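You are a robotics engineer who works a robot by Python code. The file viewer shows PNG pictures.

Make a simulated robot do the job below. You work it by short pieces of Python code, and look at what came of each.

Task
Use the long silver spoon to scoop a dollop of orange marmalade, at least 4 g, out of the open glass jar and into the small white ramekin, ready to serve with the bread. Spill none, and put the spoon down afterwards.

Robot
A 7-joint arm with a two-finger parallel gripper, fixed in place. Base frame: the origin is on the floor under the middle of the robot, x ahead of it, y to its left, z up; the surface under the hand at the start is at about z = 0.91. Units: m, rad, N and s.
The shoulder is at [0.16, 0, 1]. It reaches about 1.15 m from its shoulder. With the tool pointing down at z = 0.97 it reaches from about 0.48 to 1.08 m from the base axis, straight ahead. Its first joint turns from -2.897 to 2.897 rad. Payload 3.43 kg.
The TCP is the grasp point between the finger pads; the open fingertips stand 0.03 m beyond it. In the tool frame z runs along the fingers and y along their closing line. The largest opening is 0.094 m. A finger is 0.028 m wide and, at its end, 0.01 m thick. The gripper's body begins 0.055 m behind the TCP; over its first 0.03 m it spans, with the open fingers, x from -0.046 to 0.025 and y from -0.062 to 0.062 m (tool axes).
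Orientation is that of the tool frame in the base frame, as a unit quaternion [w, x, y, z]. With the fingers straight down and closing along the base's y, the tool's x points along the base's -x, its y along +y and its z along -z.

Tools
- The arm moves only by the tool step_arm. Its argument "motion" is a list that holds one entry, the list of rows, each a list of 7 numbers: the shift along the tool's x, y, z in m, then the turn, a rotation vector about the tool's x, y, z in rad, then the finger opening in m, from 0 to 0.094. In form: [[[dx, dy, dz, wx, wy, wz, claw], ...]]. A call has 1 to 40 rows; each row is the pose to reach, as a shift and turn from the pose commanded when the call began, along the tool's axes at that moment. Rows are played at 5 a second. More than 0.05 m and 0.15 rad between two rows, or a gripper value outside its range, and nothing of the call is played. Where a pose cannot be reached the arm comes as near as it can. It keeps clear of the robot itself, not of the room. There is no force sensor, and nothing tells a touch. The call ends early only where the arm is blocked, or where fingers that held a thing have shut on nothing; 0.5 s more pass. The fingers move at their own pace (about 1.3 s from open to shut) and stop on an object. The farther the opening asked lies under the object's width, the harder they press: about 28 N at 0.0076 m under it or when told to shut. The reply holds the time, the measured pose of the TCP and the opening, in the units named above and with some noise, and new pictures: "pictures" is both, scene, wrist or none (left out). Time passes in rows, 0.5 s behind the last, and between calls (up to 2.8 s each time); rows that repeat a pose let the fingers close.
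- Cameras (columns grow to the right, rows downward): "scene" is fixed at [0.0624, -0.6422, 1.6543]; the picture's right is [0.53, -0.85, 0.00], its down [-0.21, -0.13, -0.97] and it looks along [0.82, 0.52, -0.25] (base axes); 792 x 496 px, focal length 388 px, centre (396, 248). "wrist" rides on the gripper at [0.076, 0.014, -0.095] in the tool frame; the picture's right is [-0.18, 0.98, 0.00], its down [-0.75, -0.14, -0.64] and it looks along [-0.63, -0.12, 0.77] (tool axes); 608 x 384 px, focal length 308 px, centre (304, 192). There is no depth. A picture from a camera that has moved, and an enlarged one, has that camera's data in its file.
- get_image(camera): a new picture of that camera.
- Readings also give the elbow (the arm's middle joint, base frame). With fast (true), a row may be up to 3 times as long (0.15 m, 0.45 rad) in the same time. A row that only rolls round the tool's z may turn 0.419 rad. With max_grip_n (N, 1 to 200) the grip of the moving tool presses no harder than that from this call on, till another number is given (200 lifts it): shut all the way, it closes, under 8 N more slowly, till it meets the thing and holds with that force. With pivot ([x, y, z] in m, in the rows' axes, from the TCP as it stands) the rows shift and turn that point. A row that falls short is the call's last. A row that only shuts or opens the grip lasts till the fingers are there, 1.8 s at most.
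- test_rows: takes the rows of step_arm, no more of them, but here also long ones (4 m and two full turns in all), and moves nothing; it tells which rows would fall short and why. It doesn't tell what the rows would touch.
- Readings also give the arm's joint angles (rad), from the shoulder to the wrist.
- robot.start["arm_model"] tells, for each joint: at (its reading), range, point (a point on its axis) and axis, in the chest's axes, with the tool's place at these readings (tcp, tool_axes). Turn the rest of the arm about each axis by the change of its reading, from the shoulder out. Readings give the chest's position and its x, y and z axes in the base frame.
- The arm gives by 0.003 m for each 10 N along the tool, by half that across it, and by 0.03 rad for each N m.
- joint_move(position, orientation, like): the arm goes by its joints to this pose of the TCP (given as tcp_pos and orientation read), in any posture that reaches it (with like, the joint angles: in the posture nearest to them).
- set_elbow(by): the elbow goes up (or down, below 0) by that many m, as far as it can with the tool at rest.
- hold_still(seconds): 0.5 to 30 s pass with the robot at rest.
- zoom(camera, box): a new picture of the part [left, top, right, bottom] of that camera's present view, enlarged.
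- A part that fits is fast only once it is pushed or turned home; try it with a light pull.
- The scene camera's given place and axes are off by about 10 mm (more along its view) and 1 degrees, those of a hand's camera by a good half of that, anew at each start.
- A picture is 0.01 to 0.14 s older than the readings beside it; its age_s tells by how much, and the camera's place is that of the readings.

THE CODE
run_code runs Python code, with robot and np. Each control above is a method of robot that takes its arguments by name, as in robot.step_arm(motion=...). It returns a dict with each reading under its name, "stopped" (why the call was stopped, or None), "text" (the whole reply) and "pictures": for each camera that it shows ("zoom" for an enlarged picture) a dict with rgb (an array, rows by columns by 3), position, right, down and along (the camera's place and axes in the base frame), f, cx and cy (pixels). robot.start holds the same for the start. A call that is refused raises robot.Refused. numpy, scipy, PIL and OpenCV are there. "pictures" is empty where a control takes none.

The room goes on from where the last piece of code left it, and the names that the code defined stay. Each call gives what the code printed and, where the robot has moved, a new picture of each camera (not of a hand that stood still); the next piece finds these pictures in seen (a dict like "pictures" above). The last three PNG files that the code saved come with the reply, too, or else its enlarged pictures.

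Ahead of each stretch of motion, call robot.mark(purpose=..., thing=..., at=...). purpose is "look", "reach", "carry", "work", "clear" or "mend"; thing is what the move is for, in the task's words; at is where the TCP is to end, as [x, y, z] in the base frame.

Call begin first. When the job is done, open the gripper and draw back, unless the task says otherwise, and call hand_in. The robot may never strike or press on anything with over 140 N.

Request:
begin()

```text
The code runs in /workdir/runs/start0.
clock: 0.0
tcp_pos: [0.5858, 0.1611, 1.2479]
orientation: [0.0, 0.0, 1.0, 0.0]
finger_gap: 0.0941
joint angles: [-0.342, -0.058, 0.017, 1.829, 0.002, 1.37, 0.36]
elbow: [0.1758, 0.0039, 1.5012]
chest position: [0.1603, -0.0003, 0.9989]
chest axes: [[1.0, -0.0002, -0.0004], [0.0002, 1.0, 0.0], [0.0004, 0.0, 1.0]]
at 0 s; pictures: scene, wrist
```

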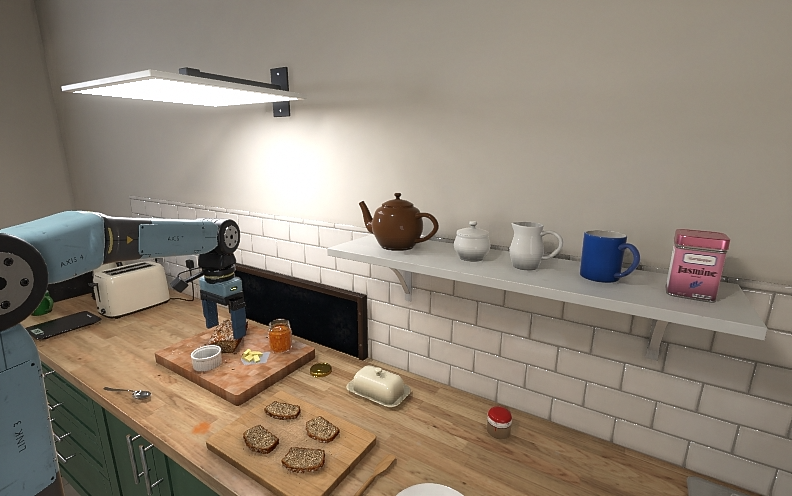

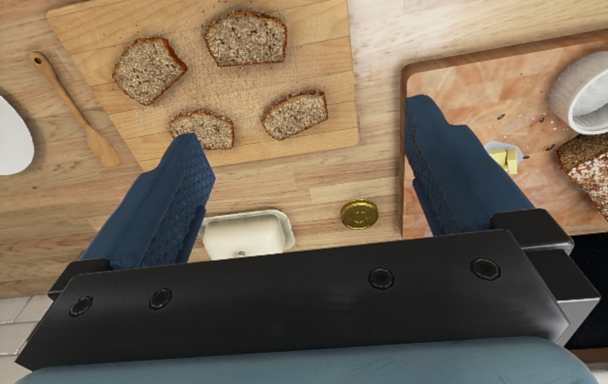

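```python
import json
print(robot.start.keys())
print(robot.start['arm_model'])
for k,v in robot.start['pictures'].items():
    print(k,{a:b for a,b in v.items() if a!='rgb'})
from PIL import Image
Z={}
for n,b in dict(a=[90,300,330,450],spoon=[90,365,170,415],jar=[230,305,330,370]).items():
    r=robot.zoom(camera='scene',box=b)
    Z[n]=r['pictures']['zoom']
    print({a:b for a,b in Z[n].items() if a!='rgb'},Z[n]['rgb'].shape)
    Image.fromarray(Z[n]['rgb']).save(n+'.png')
```

```text
dict_keys(['stopped', 'text', 'clock', 'tcp_pos', 'orientation', 'finger_gap', 'joint angles', 'elbow', 'chest position', 'chest axes', 'pictures', 'arm_model'])
{'at': [-0.34156, -0.0576, 0.01745, 1.82823, 0.00105, 1.37078, 0.35919], 'range': [[-2.86234, 2.86234], [-1.46608, 2.05949], [-2.56563, 2.56563], [0.03491, 2.56563], [-2.86234, 2.86234], [-2.00713, 2.00713], [-3.00197, 3.00197]], 'point': [[-0.0004, 0.0, -0.1585], [-0.0004, 0.0, 0.0015], [-0.0086, -0.0029, 0.1507], [0.0124, 0.0054, 0.5014], [0.1501, 0.0571, 0.5154], [0.4258, 0.1605, 0.4559], [0.4258, 0.1605, 0.3859]], 'axis': [[0.0004, 0.0, -1.0], [-0.335, 0.9422, -0.0001], [-0.0547, -0.0193, 0.9983], [-0.3514, 0.9362, -0.0011], [0.9177, 0.3442, -0.1981], [-0.3512, 0.9363, -0.0002], [0.0005, 0.0, -1.0]], 'slides': [False, False, False, False, False, False, False], 'tcp': [0.4259, 0.1605, 0.2509], 'tool_axes': [[-1.0, 0.0002, -0.0005], [0.0002, 1.0, 0.0], [0.0005, 0.0, -1.0]]}
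scene {'position': array([ 0.0624, -0.6422,  1.6543]), 'right': array([ 0.5317, -0.8469,  0.    ]), 'down': array([-0.2102, -0.132 , -0.9687]), 'along': array([ 0.8204,  0.5151, -0.2483]), 'f': 388.4, 'cx': 396.0, 'cy': 248.0, 'age_s': 0.102}
wrist {'position': array([0.5105, 0.1749, 1.3418]), 'right': array([ 1.845e-01,  9.828e-01, -8.000e-04]), 'down': array([ 0.7539, -0.1409,  0.6417]), 'along': array([ 0.6306, -0.119 , -0.7669]), 'f': 307.8, 'cx': 304.0, 'cy': 192.0, 'age_s': 0.023}
{'position': array([ 0.0624, -0.6422,  1.6543]), 'right': array([ 0.5317, -0.8469,  0.    ]), 'down': array([-0.2102, -0.132 , -0.9687]), 'along': array([ 0.8204,  0.5151, -0.2483]), 'f': 1281.7, 'cx': 1009.8, 'cy': -171.1, 'age_s': 0.102} (496, 792, 3)
{'position': array([ 0.0624, -0.6422,  1.6543]), 'right': array([ 0.5317, -0.8469,  0.    ]), 'down': array([-0.2102, -0.132 , -0.9687]), 'along': array([ 0.8204,  0.5151, -0.2483]), 'f': 3845.2, 'cx': 3029.4, 'cy': -1157.8, 'age_s': 0.102} (496, 792, 3)
{'position': array([ 0.0624, -0.6422,  1.6543]), 'right': array([ 0.5317, -0.8469,  0.    ]), 'down': array([-0.2102, -0.132 , -0.9687]), 'along': array([ 0.8204,  0.5151, -0.2483]), 'f': 2963.9, 'cx': 1281.2, 'cy': -435.0, 'age_s': 0.102} (496, 792, 3)
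at 0 s; pictures: a.png, spoon.png, jar.png
```

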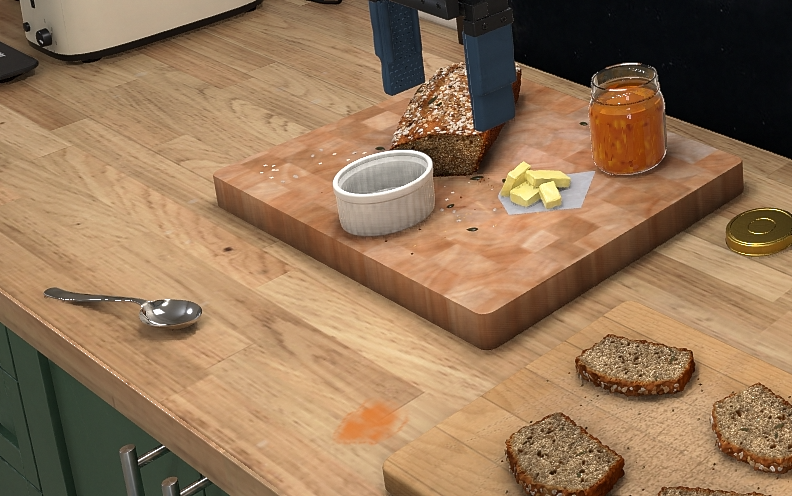

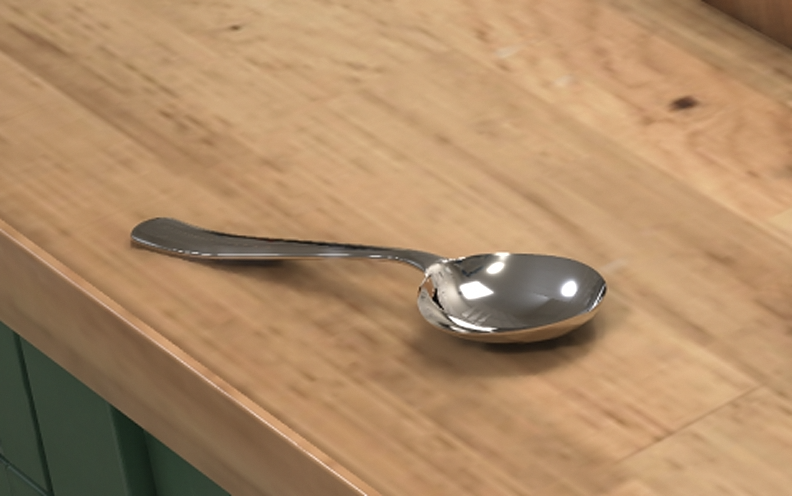

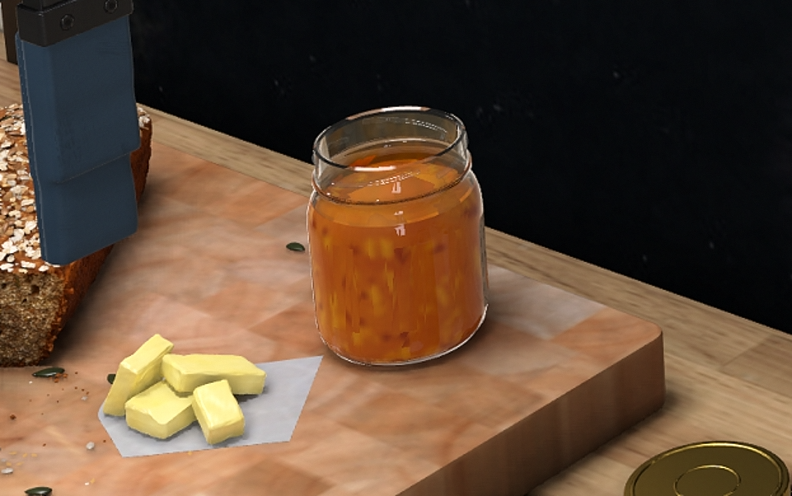

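```python
from scipy.spatial.transform import Rotation as Rot
np.set_printoptions(precision=4,suppress=True,linewidth=150)
def ray(c,u,v):
    d=np.array(c['along'])+np.array(c['right'])*(u-c['cx'])/c['f']+np.array(c['down'])*(v-c['cy'])/c['f']
    return np.array(c['position']),d/np.linalg.norm(d)
def onz(c,u,v,z):
    p,d=ray(c,u,v); return p+d*(z-p[2])/d[2]
def proj(c,P):
    q=np.asarray(P)-c['position']; w=q@c['along']
    return np.stack([c['cx']+c['f']*(q@c['right'])/w,c['cy']+c['f']*(q@c['down'])/w],-1)
def tri(*obs):
    A=np.zeros((3,3));b=np.zeros(3)
    for c,u,v in obs:
        p,d=ray(c,u,v);M=np.eye(3)-np.outer(d,d);A+=M;b+=M@p
    X=np.linalg.solve(A,b)
    return X,[np.linalg.norm(np.cross(X-ray(c,u,v)[0],ray(c,u,v)[1])) for c,u,v in obs]
S0=robot.start['pictures']['scene'];W0=robot.start['pictures']['wrist']
print('handle end',onz(Z['spoon'],135,235,.92),'neck',onz(Z['spoon'],428,268,.92),'tip',onz(Z['spoon'],603,300,.92))
print('board corner',tri((Z['a'],487,315),(W0,404,66)))
print('lid',tri((Z['a'],762,224),(W0,359,213)))
for uv in [(487,315),(213,172),(745,160)]: print(onz(Z['a'],*uv,.945))
print('bottom',onz(Z['a'],487,350,.91))
print('jar',onz(Z['jar'],402,325,.945),'ram',onz(Z['a'],386,210,.945))
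for n,cam,b in [('ram','scene',[180,335,240,380]),('jar2','scene',[250,312,310,357]),('w0','wrist',[380,20,608,200])]:
    r=robot.zoom(camera=cam,box=b)
    Z[n]=r['pictures']['zoom']
    Image.fromarray(Z[n]['rgb']).save(n+'.png')
```

```text
handle end [0.484  0.7117 0.92  ] neck [0.525  0.6138 0.92  ] tip [0.5458 0.5501 0.92  ]
board corner (array([0.6518, 0.2702, 0.9612]), [np.float64(0.00019223872884765425), np.float64(0.00019223872884787177)])
lid (array([0.9227, 0.2014, 0.9294]), [np.float64(0.0032285060933618243), np.float64(0.003228506093361877)])
[0.6658 0.2915 0.945 ]
[0.6683 0.7639 0.945 ]
[0.9961 0.2911 0.945 ]
bottom [0.6629 0.293  0.91  ]
jar [0.9318 0.4038 0.945 ] ram [0.7225 0.5322 0.945 ]
at 0 s; pictures: ram.png, jar2.png, w0.png
```

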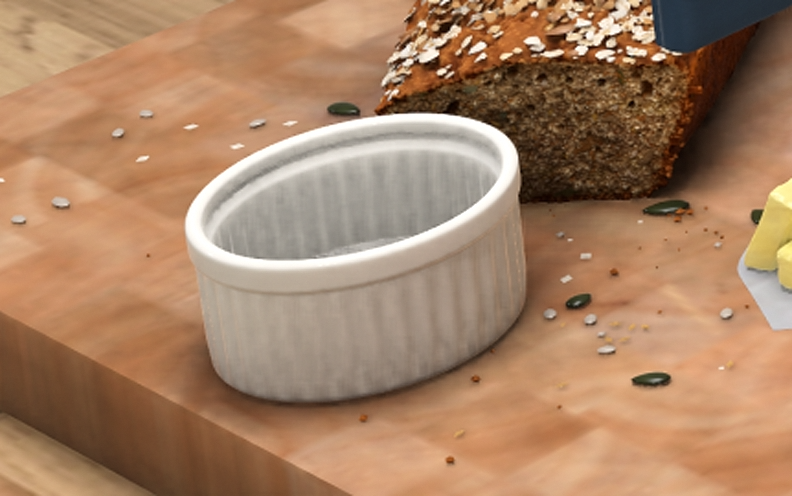

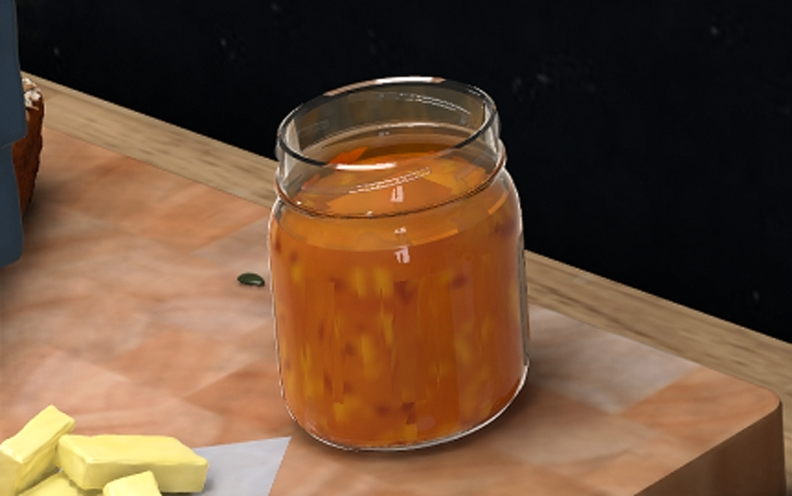

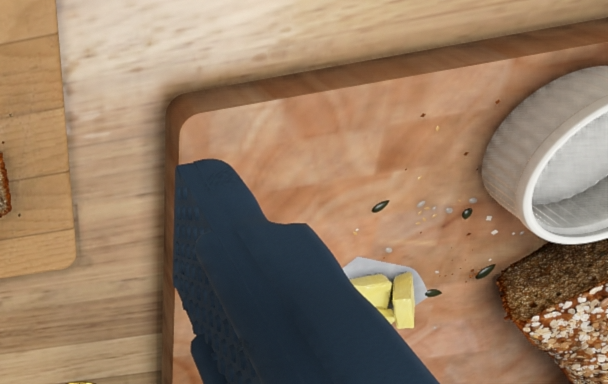

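```python
from PIL import ImageDraw
def Rq(q): return Rot.from_quat([q[1],q[2],q[3],q[0]]).as_matrix()
def overlay(c,lines,name,scale=1,pts=None):
    im=Image.fromarray(c['rgb'])
    if scale!=1: im=im.resize((int(im.width*scale),int(im.height*scale)),Image.LANCZOS)
    d=ImageDraw.Draw(im)
    cols=['lime','red','cyan','yellow','magenta']
    for i,L in enumerate(lines):
        uv=proj(c,np.array(L))*scale
        d.line([tuple(x) for x in uv],fill=cols[i%5],width=1)
    if pts is not None:
        for x in proj(c,np.array(pts))*scale: d.ellipse([x[0]-2,x[1]-2,x[0]+2,x[1]+2],outline='red')
    im.save(name)
def tips(p,R,gap):
    out=[]
    for s in (1,-1):
        L=np.array([[.014,s*gap/2,.03],[.014,s*(gap/2+.01),.03],[-.014,s*(gap/2+.01),.03],[-.014,s*gap/2,.03],[.014,s*gap/2,.03]])
        out.append(p+L@R.T)
    return out
p0=np.array(robot.start['tcp_pos']);R0=Rq(robot.start['orientation'])
r=robot.zoom(camera='scene',box=[180,290,270,346]);Z['f0']=r['pictures']['zoom']
print(r['text'])
overlay(Z['f0'],tips(p0,R0,.094),'f0.png')
overlay(W0,tips(p0,R0,.094),'fw.png',2)
r=robot.zoom(camera='scene',box=[130,205,330,345]);Z['g0']=r['pictures']['zoom']
Image.fromarray(Z['g0']['rgb']).save('g0.png')
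print('wall foot',onz(S0,370,359,.915),onz(S0,600,440,.915))
def onx(c,u,v,x):
    p,d=ray(c,u,v); return p+d*(x-p[0])/d[0]
xw=onz(S0,370,359,.915)[0]
a=onx(S0,370,235,xw);print('shelf back',a,'front',onz(S0,328,248,a[2]))
print('blackboard',onx(S0,365,295,xw-.02),onx(S0,240,266,xw-.02))
```

```text
8.80 times; it has an f, cx and cy of its own
wall foot [1.0827 0.1097 0.915 ] [ 1.0748 -0.6371  0.915 ]
shelf back [1.0827 0.1002 1.3761] front [0.8772 0.1009 1.3761]
blackboard [1.0627 0.1111 1.1684] [1.0627 0.7803 1.1631]
at 0 s; pictures: f0.png, fw.png, g0.png
```

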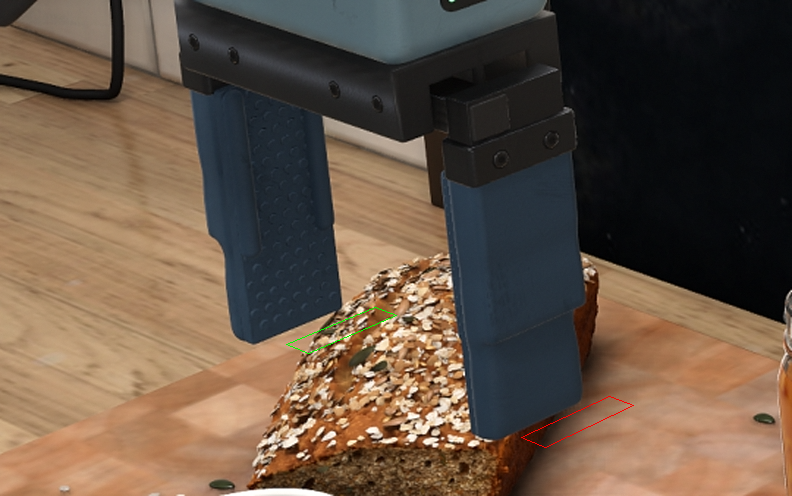

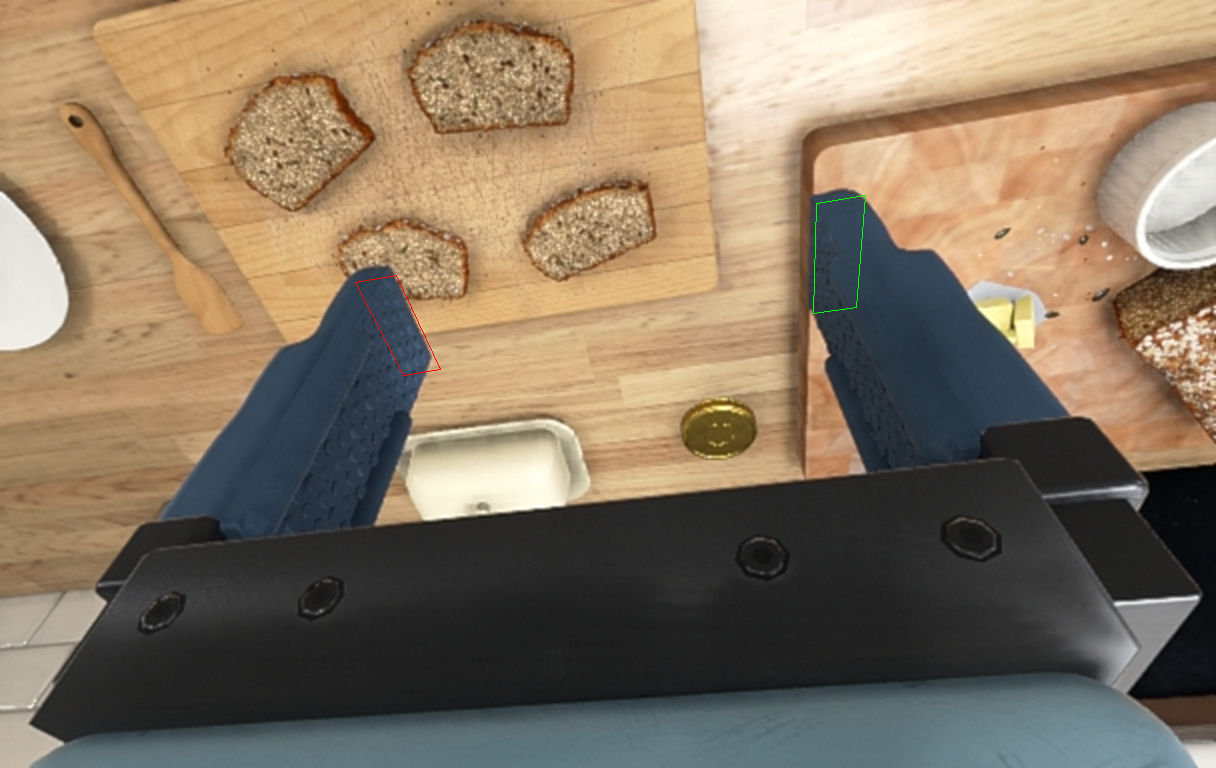

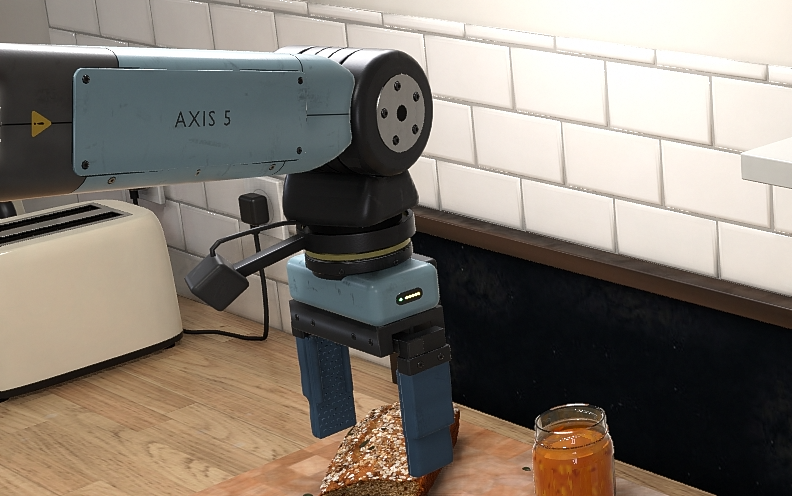

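```python
from scipy.spatial.transform import Slerp
from scipy.interpolate import CubicSpline, PchipInterpolator
def Rtool(yaw,lean,roll=0):
    # yaw: heading of tool -x (deg); lean: fingers point toward heading; roll about heading
    return (Rot.from_euler('z',yaw,degrees=True)*Rot.from_euler('x',roll,degrees=True)*Rot.from_euler('y',-lean,degrees=True)).as_matrix()@np.diag([-1.,1,-1])
cmd=dict(p=p0.copy(),R=R0.copy(),g=.094)
cw_p=R0.T@(W0['position']-p0);cw_R=R0.T@np.stack([W0['right'],W0['down'],W0['along']],1)
print(cw_p,cw_R)
def wcam(p,R):
    M=R@cw_R
    return dict(position=p+R@cw_p,right=M[:,0],down=M[:,1],along=M[:,2],f=W0['f'],cx=304.,cy=192.)
def mkrows(poses):
    rows=[]
    for p,R,g in poses:
        rows.append([float(x) for x in list(cmd['R'].T@(np.array(p)-cmd['p']))+list(Rot.from_matrix(cmd['R'].T@R).as_rotvec())+[g]])
    return rows
LOG=[]
def play(poses,**kw):
    r=robot.step_arm(motion=[mkrows(poses)],**kw)
    cmd.update(p=np.array(poses[-1][0],float),R=poses[-1][1],g=poses[-1][2])
    e=np.array(r['tcp_pos'])-cmd['p'];er=Rot.from_matrix(Rq(r['orientation'])@cmd['R'].T).as_rotvec()
    print('t',r['clock'],'stopped',r['stopped'],'tcp',r['tcp_pos'],'err',e,er,'gap',r['finger_gap'],'q',r['joint angles'])
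    LOG.append(r);return r
def ease(n):
    t=np.arange(1,n+1)/n; return t*t*(3-2*t)
def line(p,R,g=None,n=None,v=.035,w=.1):
    p=np.array(p,float);g=cmd['g'] if g is None else g
    rv=Rot.from_matrix(cmd['R'].T@R).as_rotvec()
    if n is None: n=max(3,int(np.ceil(1.5*max(np.linalg.norm(p-cmd['p'])/v,np.linalg.norm(rv)/w))))
    return [(cmd['p']+(p-cmd['p'])*s,cmd['R']@Rot.from_rotvec(rv*s).as_matrix(),cmd['g']+(g-cmd['g'])*s) for s in ease(n)]
pts=np.array([[.915,.39,1.06],[.915,.39,.95],[.72,.51,1.0],[.5,.70,.92],[.56,.54,.92]])
for p,y,l in [((.53,.45,1.21),-20,20),((.53,.45,1.21),-15,20),((.52,.5,1.2),-25,22),((.49,.70,1.08),-69,20),((.49,.71,1.05),-69,30)]:
    print(p,y,l,proj(wcam(np.array(p),Rtool(y,l)),pts).round().tolist())
print(robot.test_rows(motion=[mkrows([((.53,.45,1.21),Rtool(-18,20),.094),((.49,.70,1.08),Rtool(-69,20),.094),((.51,.67,.945),Rtool(-69,30),.094),((.86,.47,1.12),Rtool(-55,30),.094),((.89,.425,1.12),Rtool(-55,-30),.094)])])['text'])
```

```text
[ 0.0753  0.0138 -0.0939] [[-0.1845 -0.7539 -0.6306]
 [ 0.9828 -0.1409 -0.119 ]
 [ 0.0008 -0.6417  0.7669]]
(0.53, 0.45, 1.21) -20 20 [[383.0, 219.0], [371.0, 166.0], [423.0, 84.0], [697.0, -533.0], [395.0, -130.0]]
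(0.53, 0.45, 1.21) -15 20 [[362.0, 223.0], [353.0, 170.0], [409.0, 93.0], [681.0, -444.0], [394.0, -116.0]]
(0.52, 0.5, 1.2) -25 22 [[377.0, 222.0], [367.0, 168.0], [397.0, 99.0], [589.0, -489.0], [347.0, -94.0]]
(0.49, 0.7, 1.08) -69 20 [[535.0, 294.0], [507.0, 228.0], [459.0, 222.0], [304.0, -18.0], [329.0, 144.0]]
(0.49, 0.71, 1.05) -69 30 [[519.0, 264.0], [498.0, 201.0], [453.0, 209.0], [297.0, -15.0], [324.0, 135.0]]
every row is in reach
at 0 s; pictures: scene, wrist
```

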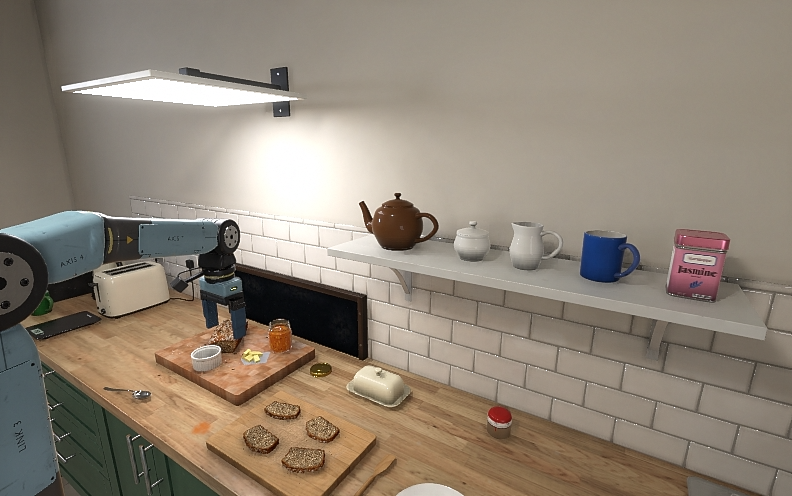

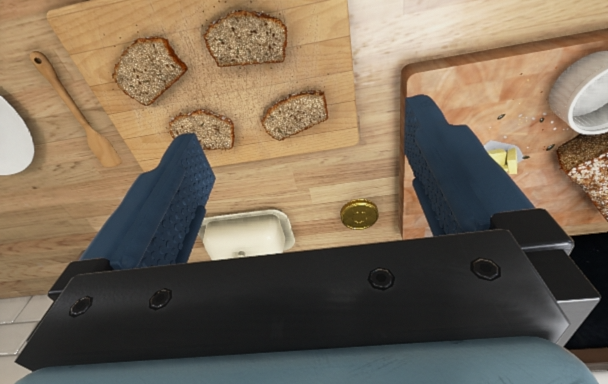

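```python
robot.mark(purpose='reach',thing='long silver spoon',at=[0.51,0.67,0.945])
r=play(line((.53,.48,1.19),Rtool(-22,24),v=.045),pictures='both')
W1=r['pictures']['wrist'];S1=r['pictures']['scene'];r1=r
def zoom(n,cam,b,save=True):
    Z[n]=robot.zoom(camera=cam,box=[float(x) for x in b])['pictures']['zoom']
    if save: Image.fromarray(Z[n]['rgb']).save(n+'.png')
    return Z[n]
def zat(n,cam,c,P,w,save=True):
    u,v=proj(c,np.array(P));H,Wd=c['rgb'].shape[:2];h=w*H/Wd
    l=np.clip(u-w/2,0,Wd-w);t=np.clip(v-h/2,0,H-h)
    return zoom(n,cam,[l,t,l+w,t+h],save)
zat('w1jar','wrist',W1,(.925,.385,1.0),130)
zat('w1ram','wrist',W1,(.725,.51,.975),170)
zat('s1f','scene',S1,cmd['p'],90);
```

```text
t 3.4 stopped None tcp [0.5311, 0.4798, 1.1887] err [ 0.0011 -0.0002 -0.0013] [-0.002   0.0005 -0.0032] gap 0.0941 q [-0.761, 0.244, 0.353, 1.656, -0.531, 1.267, 1.655]
at 3 s; pictures: scene, wrist, w1jar.png, w1ram.png, s1f.png
```

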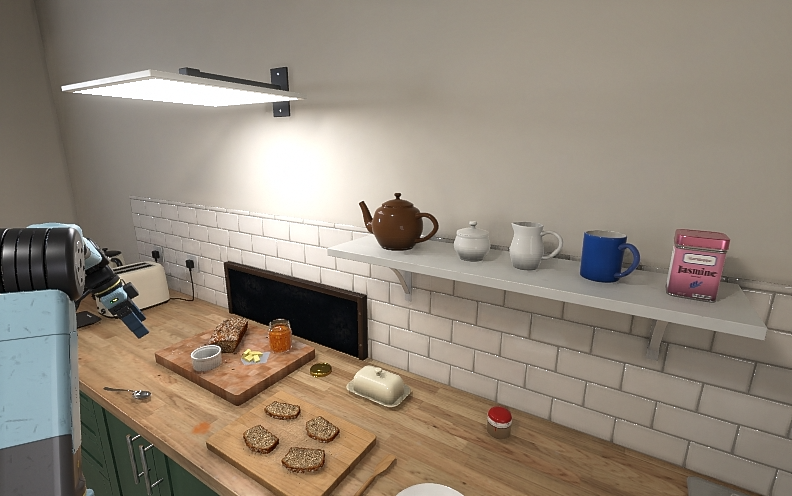

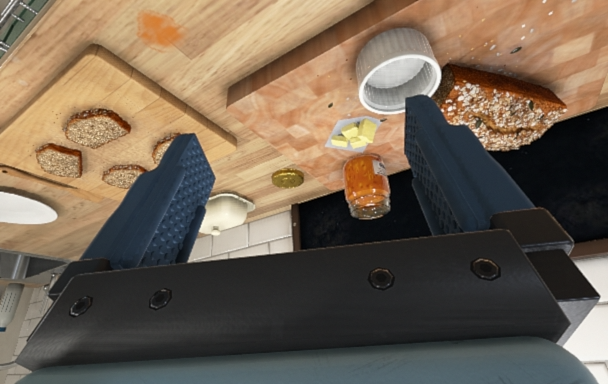

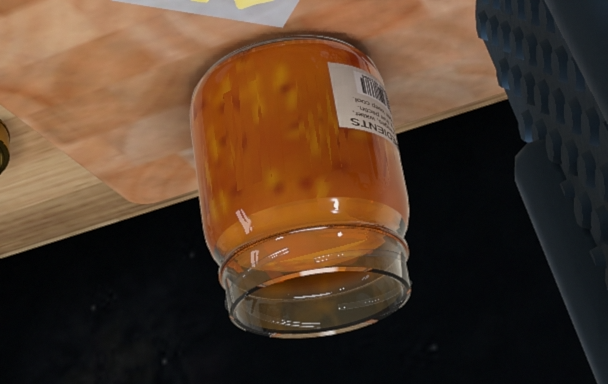

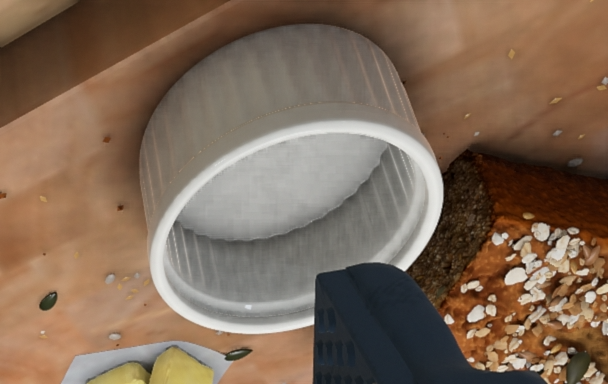

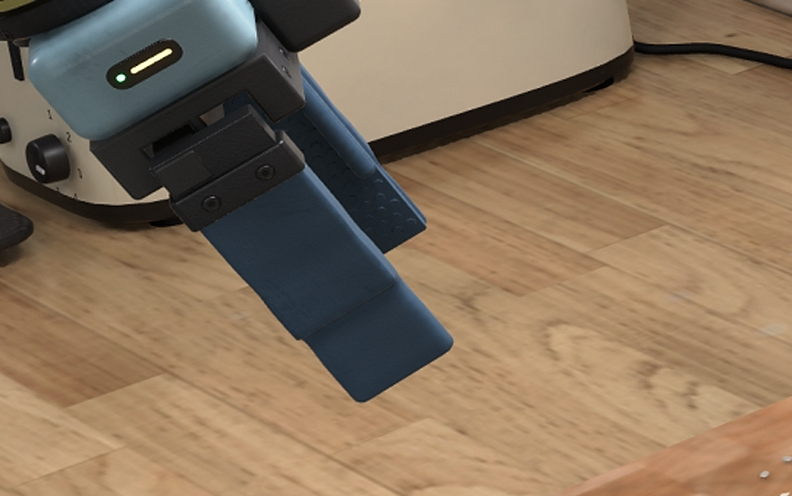

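```python
zoom('w1a','wrist',[220,70,420,196])
zoom('w1b','wrist',[400,0,600,126])
zoom('s1b','scene',[150,305,270,380]);
```

```text
at 3 s; pictures: w1a.png, w1b.png, s1b.png
```

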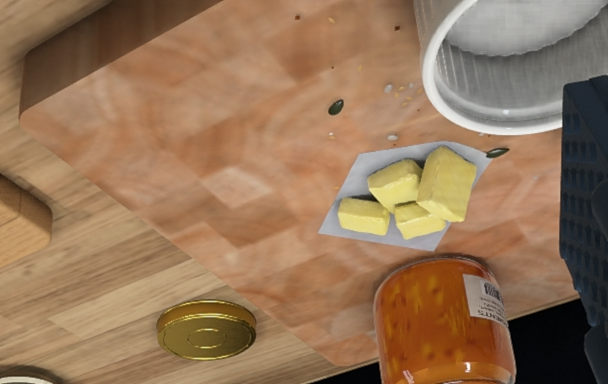

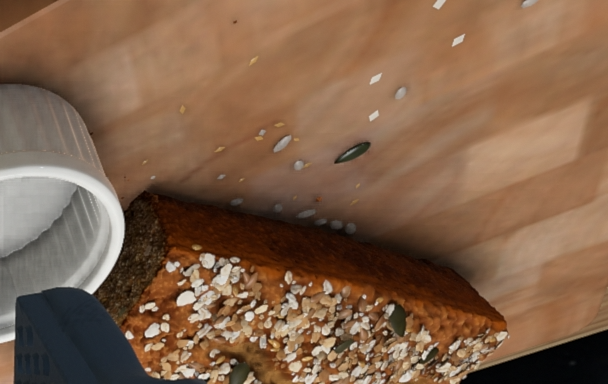

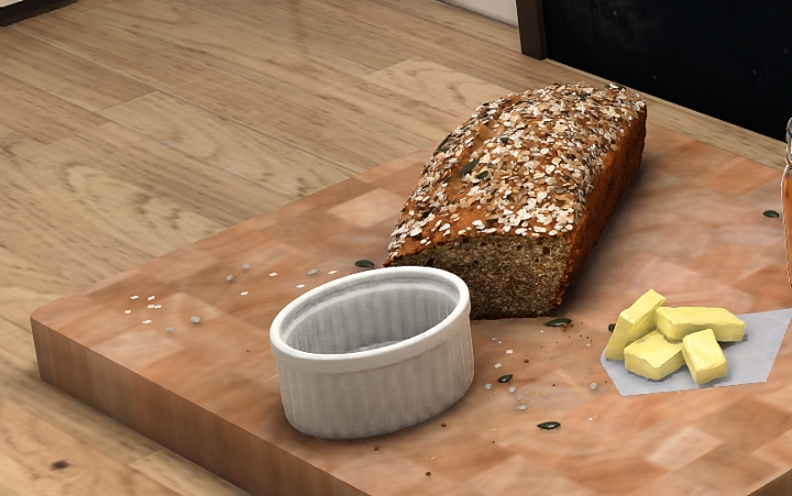

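```python
r=play(line((.485,.738,1.06),Rtool(-69,28),g=.07,v=.045),pictures='both')
W2=r['pictures']['wrist'];S2=r['pictures']['scene'];r2=r
zoom('w2s','wrist',[170,0,470,190])
zoom('w2b','wrist',[400,130,608,280])
zat('s2f','scene',S2,(.52,.66,1.0),130);
```

```text
t 6.3 stopped None tcp [0.4851, 0.7377, 1.0612] err [ 0.0001 -0.0003  0.0012] [ 0.0023 -0.0023  0.005 ] gap 0.0721 q [-1.166, 0.962, 0.195, 0.728, -0.459, 1.85, 2.471]
at 6 s; pictures: scene, wrist, w2s.png, w2b.png, s2f.png
```

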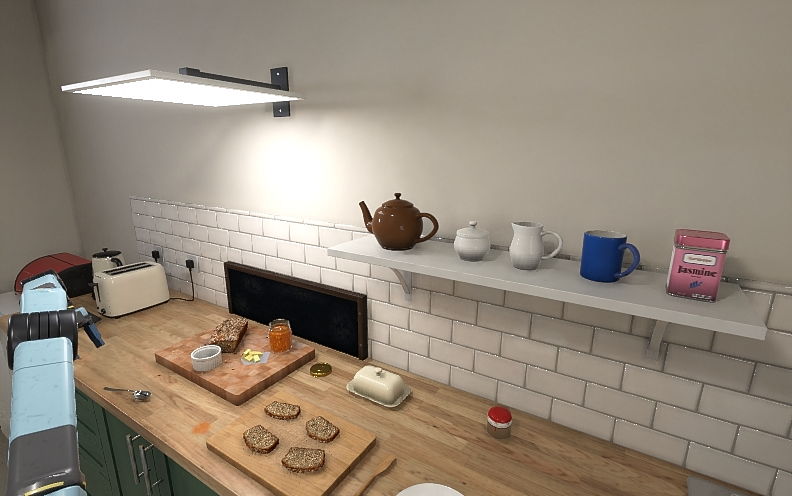

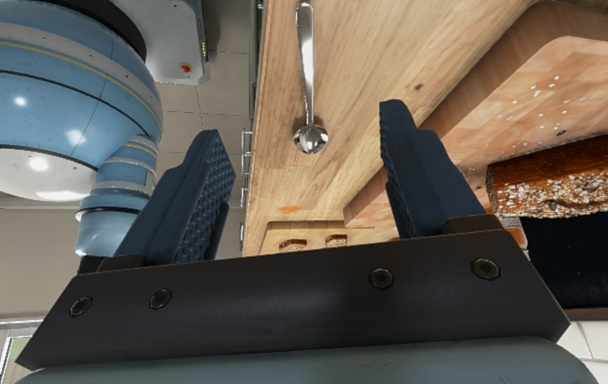

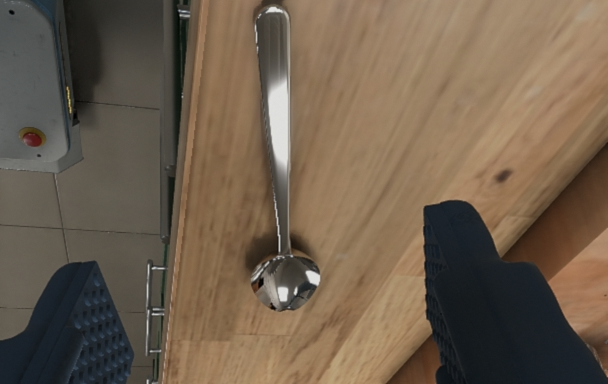

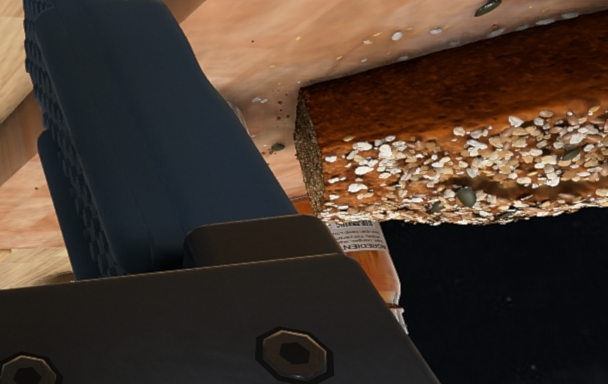

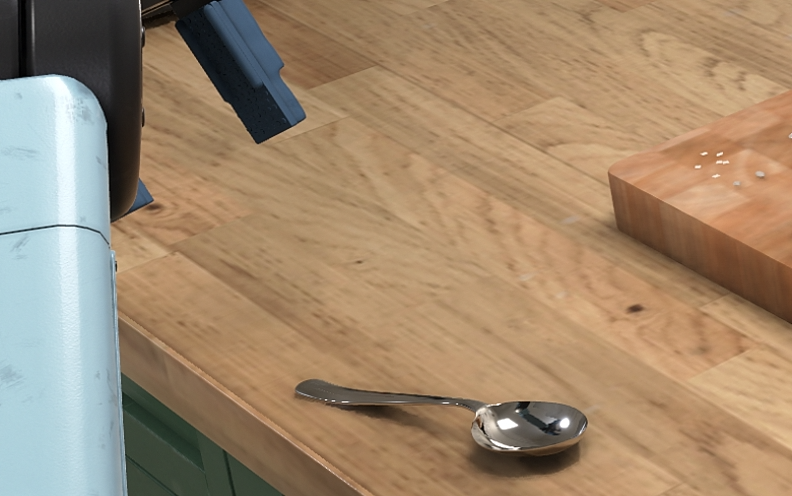

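```python
zoom('w2c','wrist',[480,60,608,141])
zoom('w2bowl','wrist',[270,108,350,158.5])
zoom('w2end','wrist',[255,0,355,63]);
```

```text
at 6 s; pictures: w2c.png, w2bowl.png, w2end.png
```

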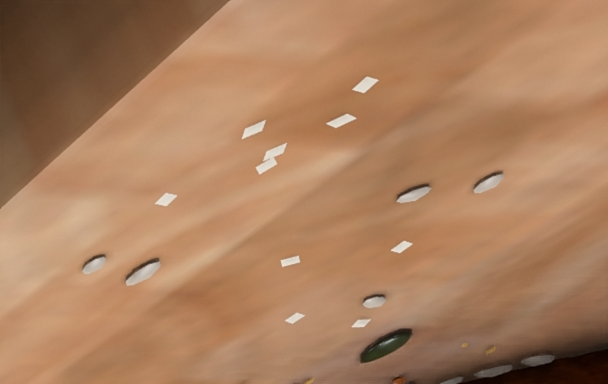

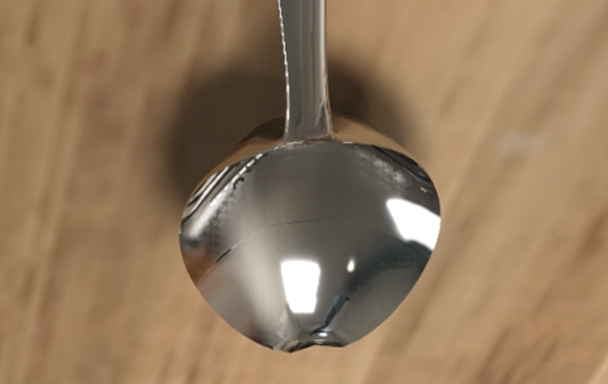

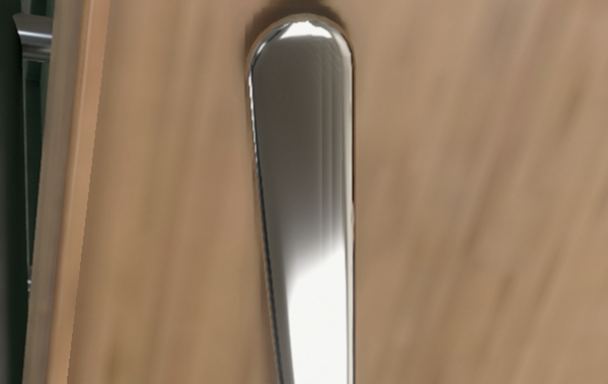

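```python
zoom('s2c','scene',[150,330,214,370])
zoom('s2bowl','scene',[120,380,160,405])
zoom('s2end','scene',[100,378,140,403]);
```

```text
at 6 s; pictures: s2c.png, s2bowl.png, s2end.png
```

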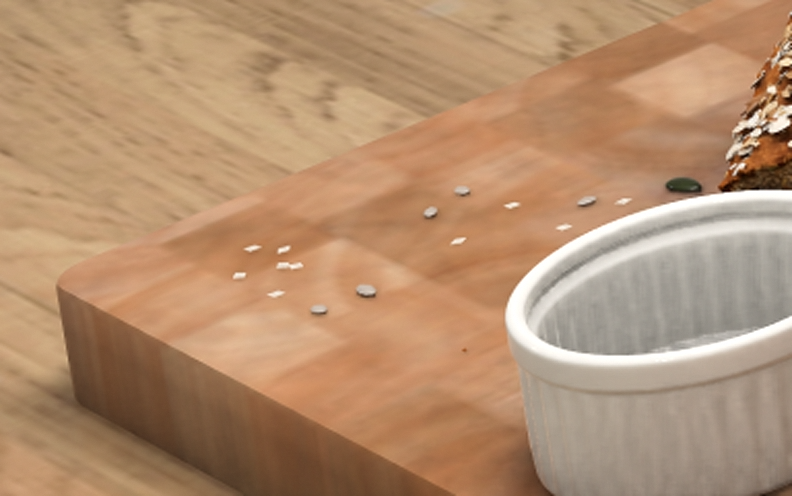

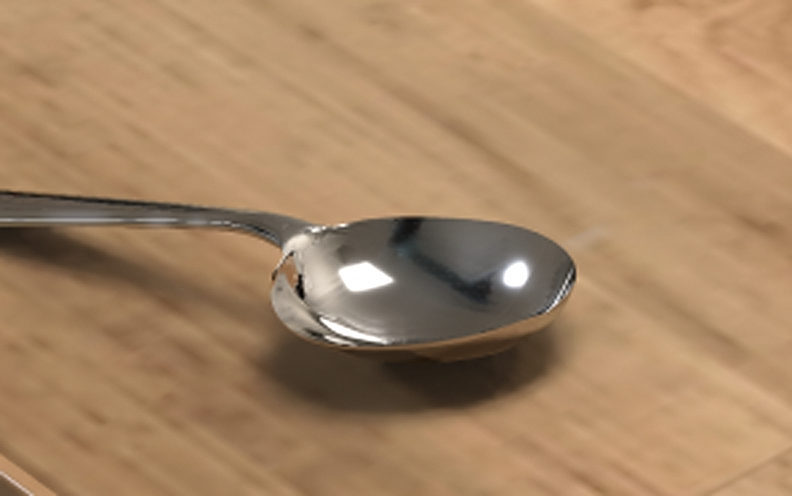

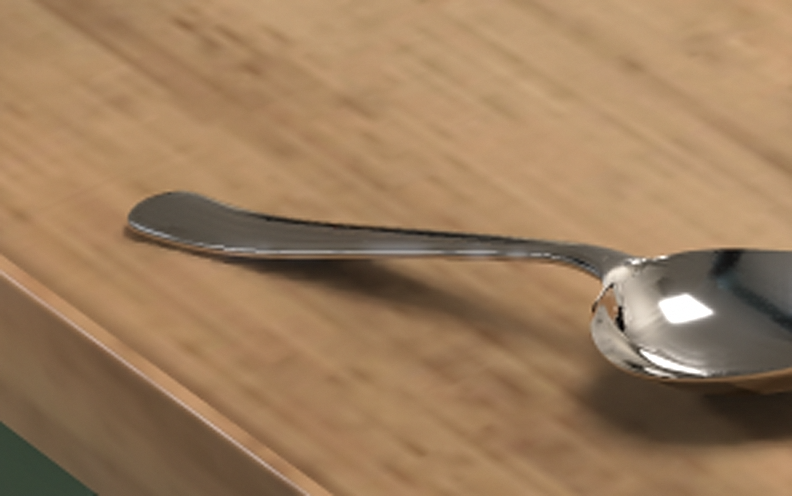

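```python
from scipy.optimize import least_squares
Z['W0']=W0;Z['W1']=W1;Z['W2']=W2
view={'W0':0,'w0':0,'W1':1,'w1a':1,'w1b':1,'w1ram':1,'w1jar':1,'W2':2,'w2s':2,'w2b':2,'w2c':2,'w2bowl':2,'w2end':2}
def camM(c): return np.stack([c['right'],c['down'],c['along']],1)
for k in view: print(k,Z[k]['position'],Z[k]['along'])
for r_ in (robot.start,r1,r2):
    R=Rq(r_['orientation']);c=r_['pictures']['wrist'];print(R.T@(c['position']-np.array(r_['tcp_pos'])),Rot.from_matrix(cw_R.T@R.T@camM(c)).as_rotvec())
```

```text
W0 [0.5105 0.1749 1.3418] [ 0.6306 -0.119  -0.7669]
w0 [0.5105 0.1749 1.3418] [ 0.6306 -0.119  -0.7669]
W1 [0.4369 0.5333 1.2444] [ 0.7776 -0.4456 -0.4435]
w1a [0.4369 0.5333 1.2444] [ 0.7776 -0.4456 -0.4435]
w1b [0.4369 0.5333 1.2444] [ 0.7776 -0.4456 -0.4435]
w1ram [0.4369 0.5333 1.2444] [ 0.7776 -0.4456 -0.4435]
w1jar [0.4369 0.5333 1.2444] [ 0.7776 -0.4456 -0.4435]
W2 [0.458  0.8458 1.1096] [ 0.222  -0.8974 -0.3815]
w2s [0.458  0.8458 1.1096] [ 0.222  -0.8974 -0.3815]
w2b [0.458  0.8458 1.1096] [ 0.222  -0.8974 -0.3815]
w2c [0.458  0.8458 1.1096] [ 0.222  -0.8974 -0.3815]
w2bowl [0.458  0.8458 1.1096] [ 0.222  -0.8974 -0.3815]
w2end [0.458  0.8458 1.1096] [ 0.222  -0.8974 -0.3815]
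[ 0.0753  0.0138 -0.0939] [ 0. -0. -0.]
[ 0.0754  0.0139 -0.0946] [-0.0001  0.0009 -0.0013]
[ 0.075   0.0141 -0.0945] [-0.0014 -0.0009  0.0002]
at 6 s; pictures: none, as the robot has not moved
```

```python
F={ # name:(plane,obs)
'f1':('b',[('s2c',252,248),('w2c',365,85)]),
'f2':('b',[('s2c',283,249),('w2c',341,121)]),
'f3':('b',[('s2c',239,275),('w2c',254,129)]),
'f4':('b',[('s2c',276,294),('w2c',166,200)]),
'g1':('b1',[('s2c',319,309),('w2c',94,265)]),
'g2':('b1',[('s2c',366,290),('w2c',143,272)]),
'g3':('b1',[('s2c',430,212),('w2c',413,194)]),
'g4':('b1',[('s2c',462,190),('w2c',488,183)]),
'f5':('b',[('s2c',458,241),('w2c',290,261),('w1b',439,3)]),
'f6':('b',[('s2c',512,205),('w2c',402,247),('w1b',458,40)]),
'f7':('b',[('s2c',563,227),('w2c',295,318),('w1b',376,78)]),
'f8':('b',[('s2c',623,201),('w2c',361,323),('w1b',374,116)]),
'g5':('b1',[('s2c',586,201),('w2c',374,302),('w1b',401,93)]),
'E':('b1',[('s2c',684,184),('w2c',386,346),('w1b',352,152)]),
'A':('b1',[('ram',651,379),('w0',380,206),('w1ram',48,300)]),
'B':('b1',[('ram',578,301),('w0',467,213)]),
'C':('b1',[('ram',666,207),('w0',486,271)]),
'D':('b1',[('w0',433,292),('w1ram',238,354),('w2b',277,147)]),
'c1':('b',[('ram',450,460),('w0',423,115),('w1a',297,17)]),
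'c2':('b',[('ram',363,418),('w0',497,102),('w1ram',106,139)]),
'c3':('b',[('ram',475,379),('w0',466,153),('w1ram',120,208)]),
'p1':('b',[('jar',323,356),('w1a',434,251)]),
'p2':('b',[('jar',290,441),('w1a',319,233)]),
'p3':('b',[('jar',123,457),('w1a',359,154)]),
'knot':('t',[('spoon',684,103),('w2s',503,176)]),
'stain':('t',[('a',370,424),('W1',160,29),('W2',290,209)]),
'lid':(None,[('a',761,224),('w1a',207,337),('W0',359,214)]),
}
POSE=[(np.array(r_['tcp_pos']),Rq(r_['orientation'])) for r_ in (robot.start,r1,r2)]
# tool points seen: (pic,pose idx,tool point,u,v,sigma m)
TP=[('f0',0,(0,-.057,.03),536,423,.001),('f0',0,(0,.047,.03),295,327,.001),('s1f',1,(0,-.057,.03),407,375.5,.001),
    ('w2s',2,(.014,.036,.03),423,203,.001),('w2s',2,(.014,-.036,.03),97,259,.001),('w2s',2,(-.014,-.036,.03),135,355,.001),('w1ram',1,(.014,.047,.03),315,270,.001)]
def fixc(c,kind,x=None,vi=None):
    x=CAL if x is None else x
    M=camM(c);U,_,Vt=np.linalg.svd(M);M=U@Vt
    o=x[0:6] if kind=='s' else x[6:12]
    pos=np.array(c['position'])+M@o[:3];M=M@Rot.from_rotvec(o[3:]).as_matrix()
    if vi is not None:
        e=x[14+6*vi:20+6*vi];pos=pos+e[:3];M=Rot.from_rotvec(e[3:]).as_matrix()@M
    d=dict(c);d.update(position=pos,right=M[:,0],down=M[:,1],along=M[:,2]);return d
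def C(n,x=None):
    if n in view: return fixc(Z[n],'w',x,view[n])
    return fixc(Z[n],'s' if Z[n]['position'][2]>1.6 else 'w',x)
def bundle():
    global CAL,PT
    nv=len(POSE);names=list(F);n0=14+6*nv
    x0=np.zeros(n0+3*len(names));x0[12]=.95;x0[13]=.91
    for i,k in enumerate(names): x0[n0+3*i:n0+3*i+3]=tri(*[(Z[a],u,v) for a,u,v in F[k][1]])[0]
    used=set(a for k in names for a,_,_ in F[k][1])|set(t[0] for t in TP)
    def res(x,verbose=False):
        cs={a:C(a,x) for a in used}
        out=[x[0:3]/[.008,.008,.014],x[3:6]/.014,x[6:9]/.005,x[9:12]/.008]
        for vi in range(nv): out.append(x[14+6*vi:20+6*vi]/[.0004,.0004,.0004,.001,.001,.001])
        for i,k in enumerate(names):
            P=x[n0+3*i:n0+3*i+3];pl,obs=F[k]
            if pl: out.append([(P[2]-{'b':x[12],'b1':x[12]+.001,'t':x[13]}[pl])/.0006])
            for a,u,v in obs:
                e=proj(cs[a],P)-[u+.5,v+.5];out.append(e/1.3)
                if verbose and np.abs(e).max()>2: print(k,a,e)
        for a,vi,tp,u,v,sg in TP:
            P=POSE[vi][0]+POSE[vi][1]@np.array(tp);c=cs[a]
            e=(proj(c,P)-[u+.5,v+.5])*((P-c['position'])@c['along'])/c['f'];out.append(e/sg)
            if verbose: print('tool',a,e)
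        return np.concatenate(out)
    s=least_squares(res,x0,x_scale=.001,loss='soft_l1');res(s.x,True)
    CAL=s.x;PT={k:s.x[n0+3*i:n0+3*i+3] for i,k in enumerate(names)}
    sd=np.sqrt(np.diag(np.linalg.inv(s.jac.T@s.jac)))
    print('cost',s.cost,'cal',s.x[:14],'\nsd',sd[:14]);print(s.x[14:n0].reshape(-1,6))
bundle()
print(PT['knot'],PT['stain'],PT['lid'])
print('end',tri((C('s2end'),140,203),(C('w2end'),303,20)))
print('neck',tri((C('s2bowl'),303,236),(C('w2bowl'),308,141)))
print('tip',tri((C('s2bowl'),566,298),(C('w2bowl'),313,350)))
```

```text
D w2b [-12.8651  15.7517]
lid a [-0.3322  2.0737]
lid W0 [0.4469 2.6493]
tool f0 [-0.0004 -0.    ]
tool f0 [ 0.0001 -0.0001]
tool s1f [-0.0002  0.0004]
tool w2s [-0.0001  0.0002]
tool w2s [-0.     -0.0001]
tool w2s [0.0005 0.0003]
tool w1ram [0.0003 0.0002]
cost 34.9256315976145 cal [ 0.0024  0.0028  0.0204  0.0003  0.0023 -0.0087  0.0031  0.0007  0.0006 -0.0075 -0.0106 -0.0092  0.9484  0.9098] 
sd [0.0022 0.003  0.0053 0.0029 0.0027 0.0022 0.0009 0.0008 0.0013 0.0028 0.0041 0.002  0.001  0.0011]
[[-0.0001  0.0002  0.0001  0.0005 -0.      0.0004]
 [ 0.0002 -0.0002  0.     -0.0005 -0.0002 -0.0003]
 [-0.0001  0.     -0.0001  0.0002  0.0002 -0.0003]]
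[0.6344 0.6346 0.9101] [0.5637 0.2807 0.9096] [0.9414 0.2005 0.9226]
end (array([0.5046, 0.7057, 0.9121]), [np.float64(0.0007576323643846585), np.float64(0.0007576323643846389)])
neck (array([0.5358, 0.5814, 0.9255]), [np.float64(5.655062235925266e-05), np.float64(5.6550622359036626e-05)])
tip (array([0.5516, 0.5207, 0.9245]), [np.float64(0.0014415638059938176), np.float64(0.0014415638059937584)])
at 6 s; pictures: none, as the robot has not moved
```

```python
F['D']=('b1',[('w0',433,292),('w1ram',238,354)]);F['C']=('b1',[('ram',666,207),('w0',486,271),('w2b',277,147)])
F['lid']=(None,[('a',761,224),('w1a',207,337)])
bundle()
def circ(c,r,n=90):
    t=np.linspace(0,2*np.pi,n);return np.array(c)+r*np.stack([np.cos(t),np.sin(t),0*t],1)
def fitcirc(obs,x0,fix=None):
    def res(x):
        out=[]
        for n,pts in obs:
            c=C(n);uv=proj(c,circ(x[:3],x[3],1500))
            for p in pts:
                q=onz(c,p[0],p[1],x[2]);sg=np.sign(np.linalg.norm(q[:2]-x[:2])-x[3])
                d=np.linalg.norm(uv-p,axis=1);i=d.argmin();t=uv[(i+1)%1499]-uv[i-1];t/=np.linalg.norm(t);e=p-uv[i]
                out.append(sg*abs(e[0]*t[1]-e[1]*t[0]))
        if fix is not None: out+=list((x[:2]-fix)*1e4)
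        return np.array(out)
    s=least_squares(res,x0,x_scale=.001,diff_step=1e-5);print(s.x,'rms',np.sqrt(np.mean(s.fun**2)));return s.x
JR=fitcirc([('jar2',[(277,137),(290,113),(330,89),(400,76),(450,79),(485,93),(498,111)]),('w1jar',[(229,313),(245,329),(290,337),(340,333),(385,317),(411,290)])],[.92,.39,1.06,.036])
RR=fitcirc([('ram',[(186,228),(215,176),(290,133),(420,113),(490,126),(519,160)]),('w1ram',[(150,262),(175,308),(260,333),(441,200),(410,136),(335,120),(230,152),(172,207)])],[.73,.52,1.0,.045])
e_=tri((C('s2end'),140,203),(C('w2end'),303,20))[0];n_=tri((C('s2bowl'),303,236),(C('w2bowl'),308,141))[0];t_=tri((C('s2bowl'),566,298),(C('w2bowl'),313,350))[0]
print(e_,n_,t_)
jl=lambda:[circ(JR[:3],JR[3]),circ([JR[0],JR[1],.953],.040),circ([JR[0],JR[1],1.028],.040)]
overlay(C('jar2'),jl(),'o1.png',1.5);overlay(C('w1jar'),jl(),'o2.png',2);overlay(C('ram'),[circ(RR[:3],RR[3]),circ([RR[0],RR[1],.9485],.043)],'o3.png')
```

```text
tool f0 [-0.0001 -0.0002]
tool f0 [ 0.0003 -0.0002]
tool s1f [-0.0002  0.0006]
tool w2s [-0.      0.0001]
tool w2s [-0.     -0.0002]
tool w2s [0.0005 0.0002]
tool w1ram [ 0.0003 -0.0001]
cost 11.100948740419515 cal [ 0.0023  0.0039  0.0239  0.0001  0.001  -0.0074  0.0027  0.0014  0.0008 -0.0043 -0.0079 -0.0093  0.9485  0.9099] 
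sd [0.0021 0.0031 0.0055 0.0029 0.0028 0.0021 0.0009 0.0008 0.0013 0.0025 0.0041 0.002  0.001  0.0011]
[[ 0.      0.0001  0.0001  0.0005 -0.0002  0.0001]
 [ 0.0001 -0.0001  0.0001 -0.0005 -0.0004 -0.0003]
 [-0.      0.     -0.0002  0.0006  0.0005 -0.    ]]
[0.9294 0.3796 1.0477 0.0337] rms 1.3750030666722313
[0.725  0.5006 0.9944 0.0447] rms 2.126576504491706
[0.5046 0.7064 0.9126] [0.5359 0.5827 0.9256] [0.5518 0.5222 0.9244]
at 6 s; pictures: o1.png, o2.png, o3.png
```

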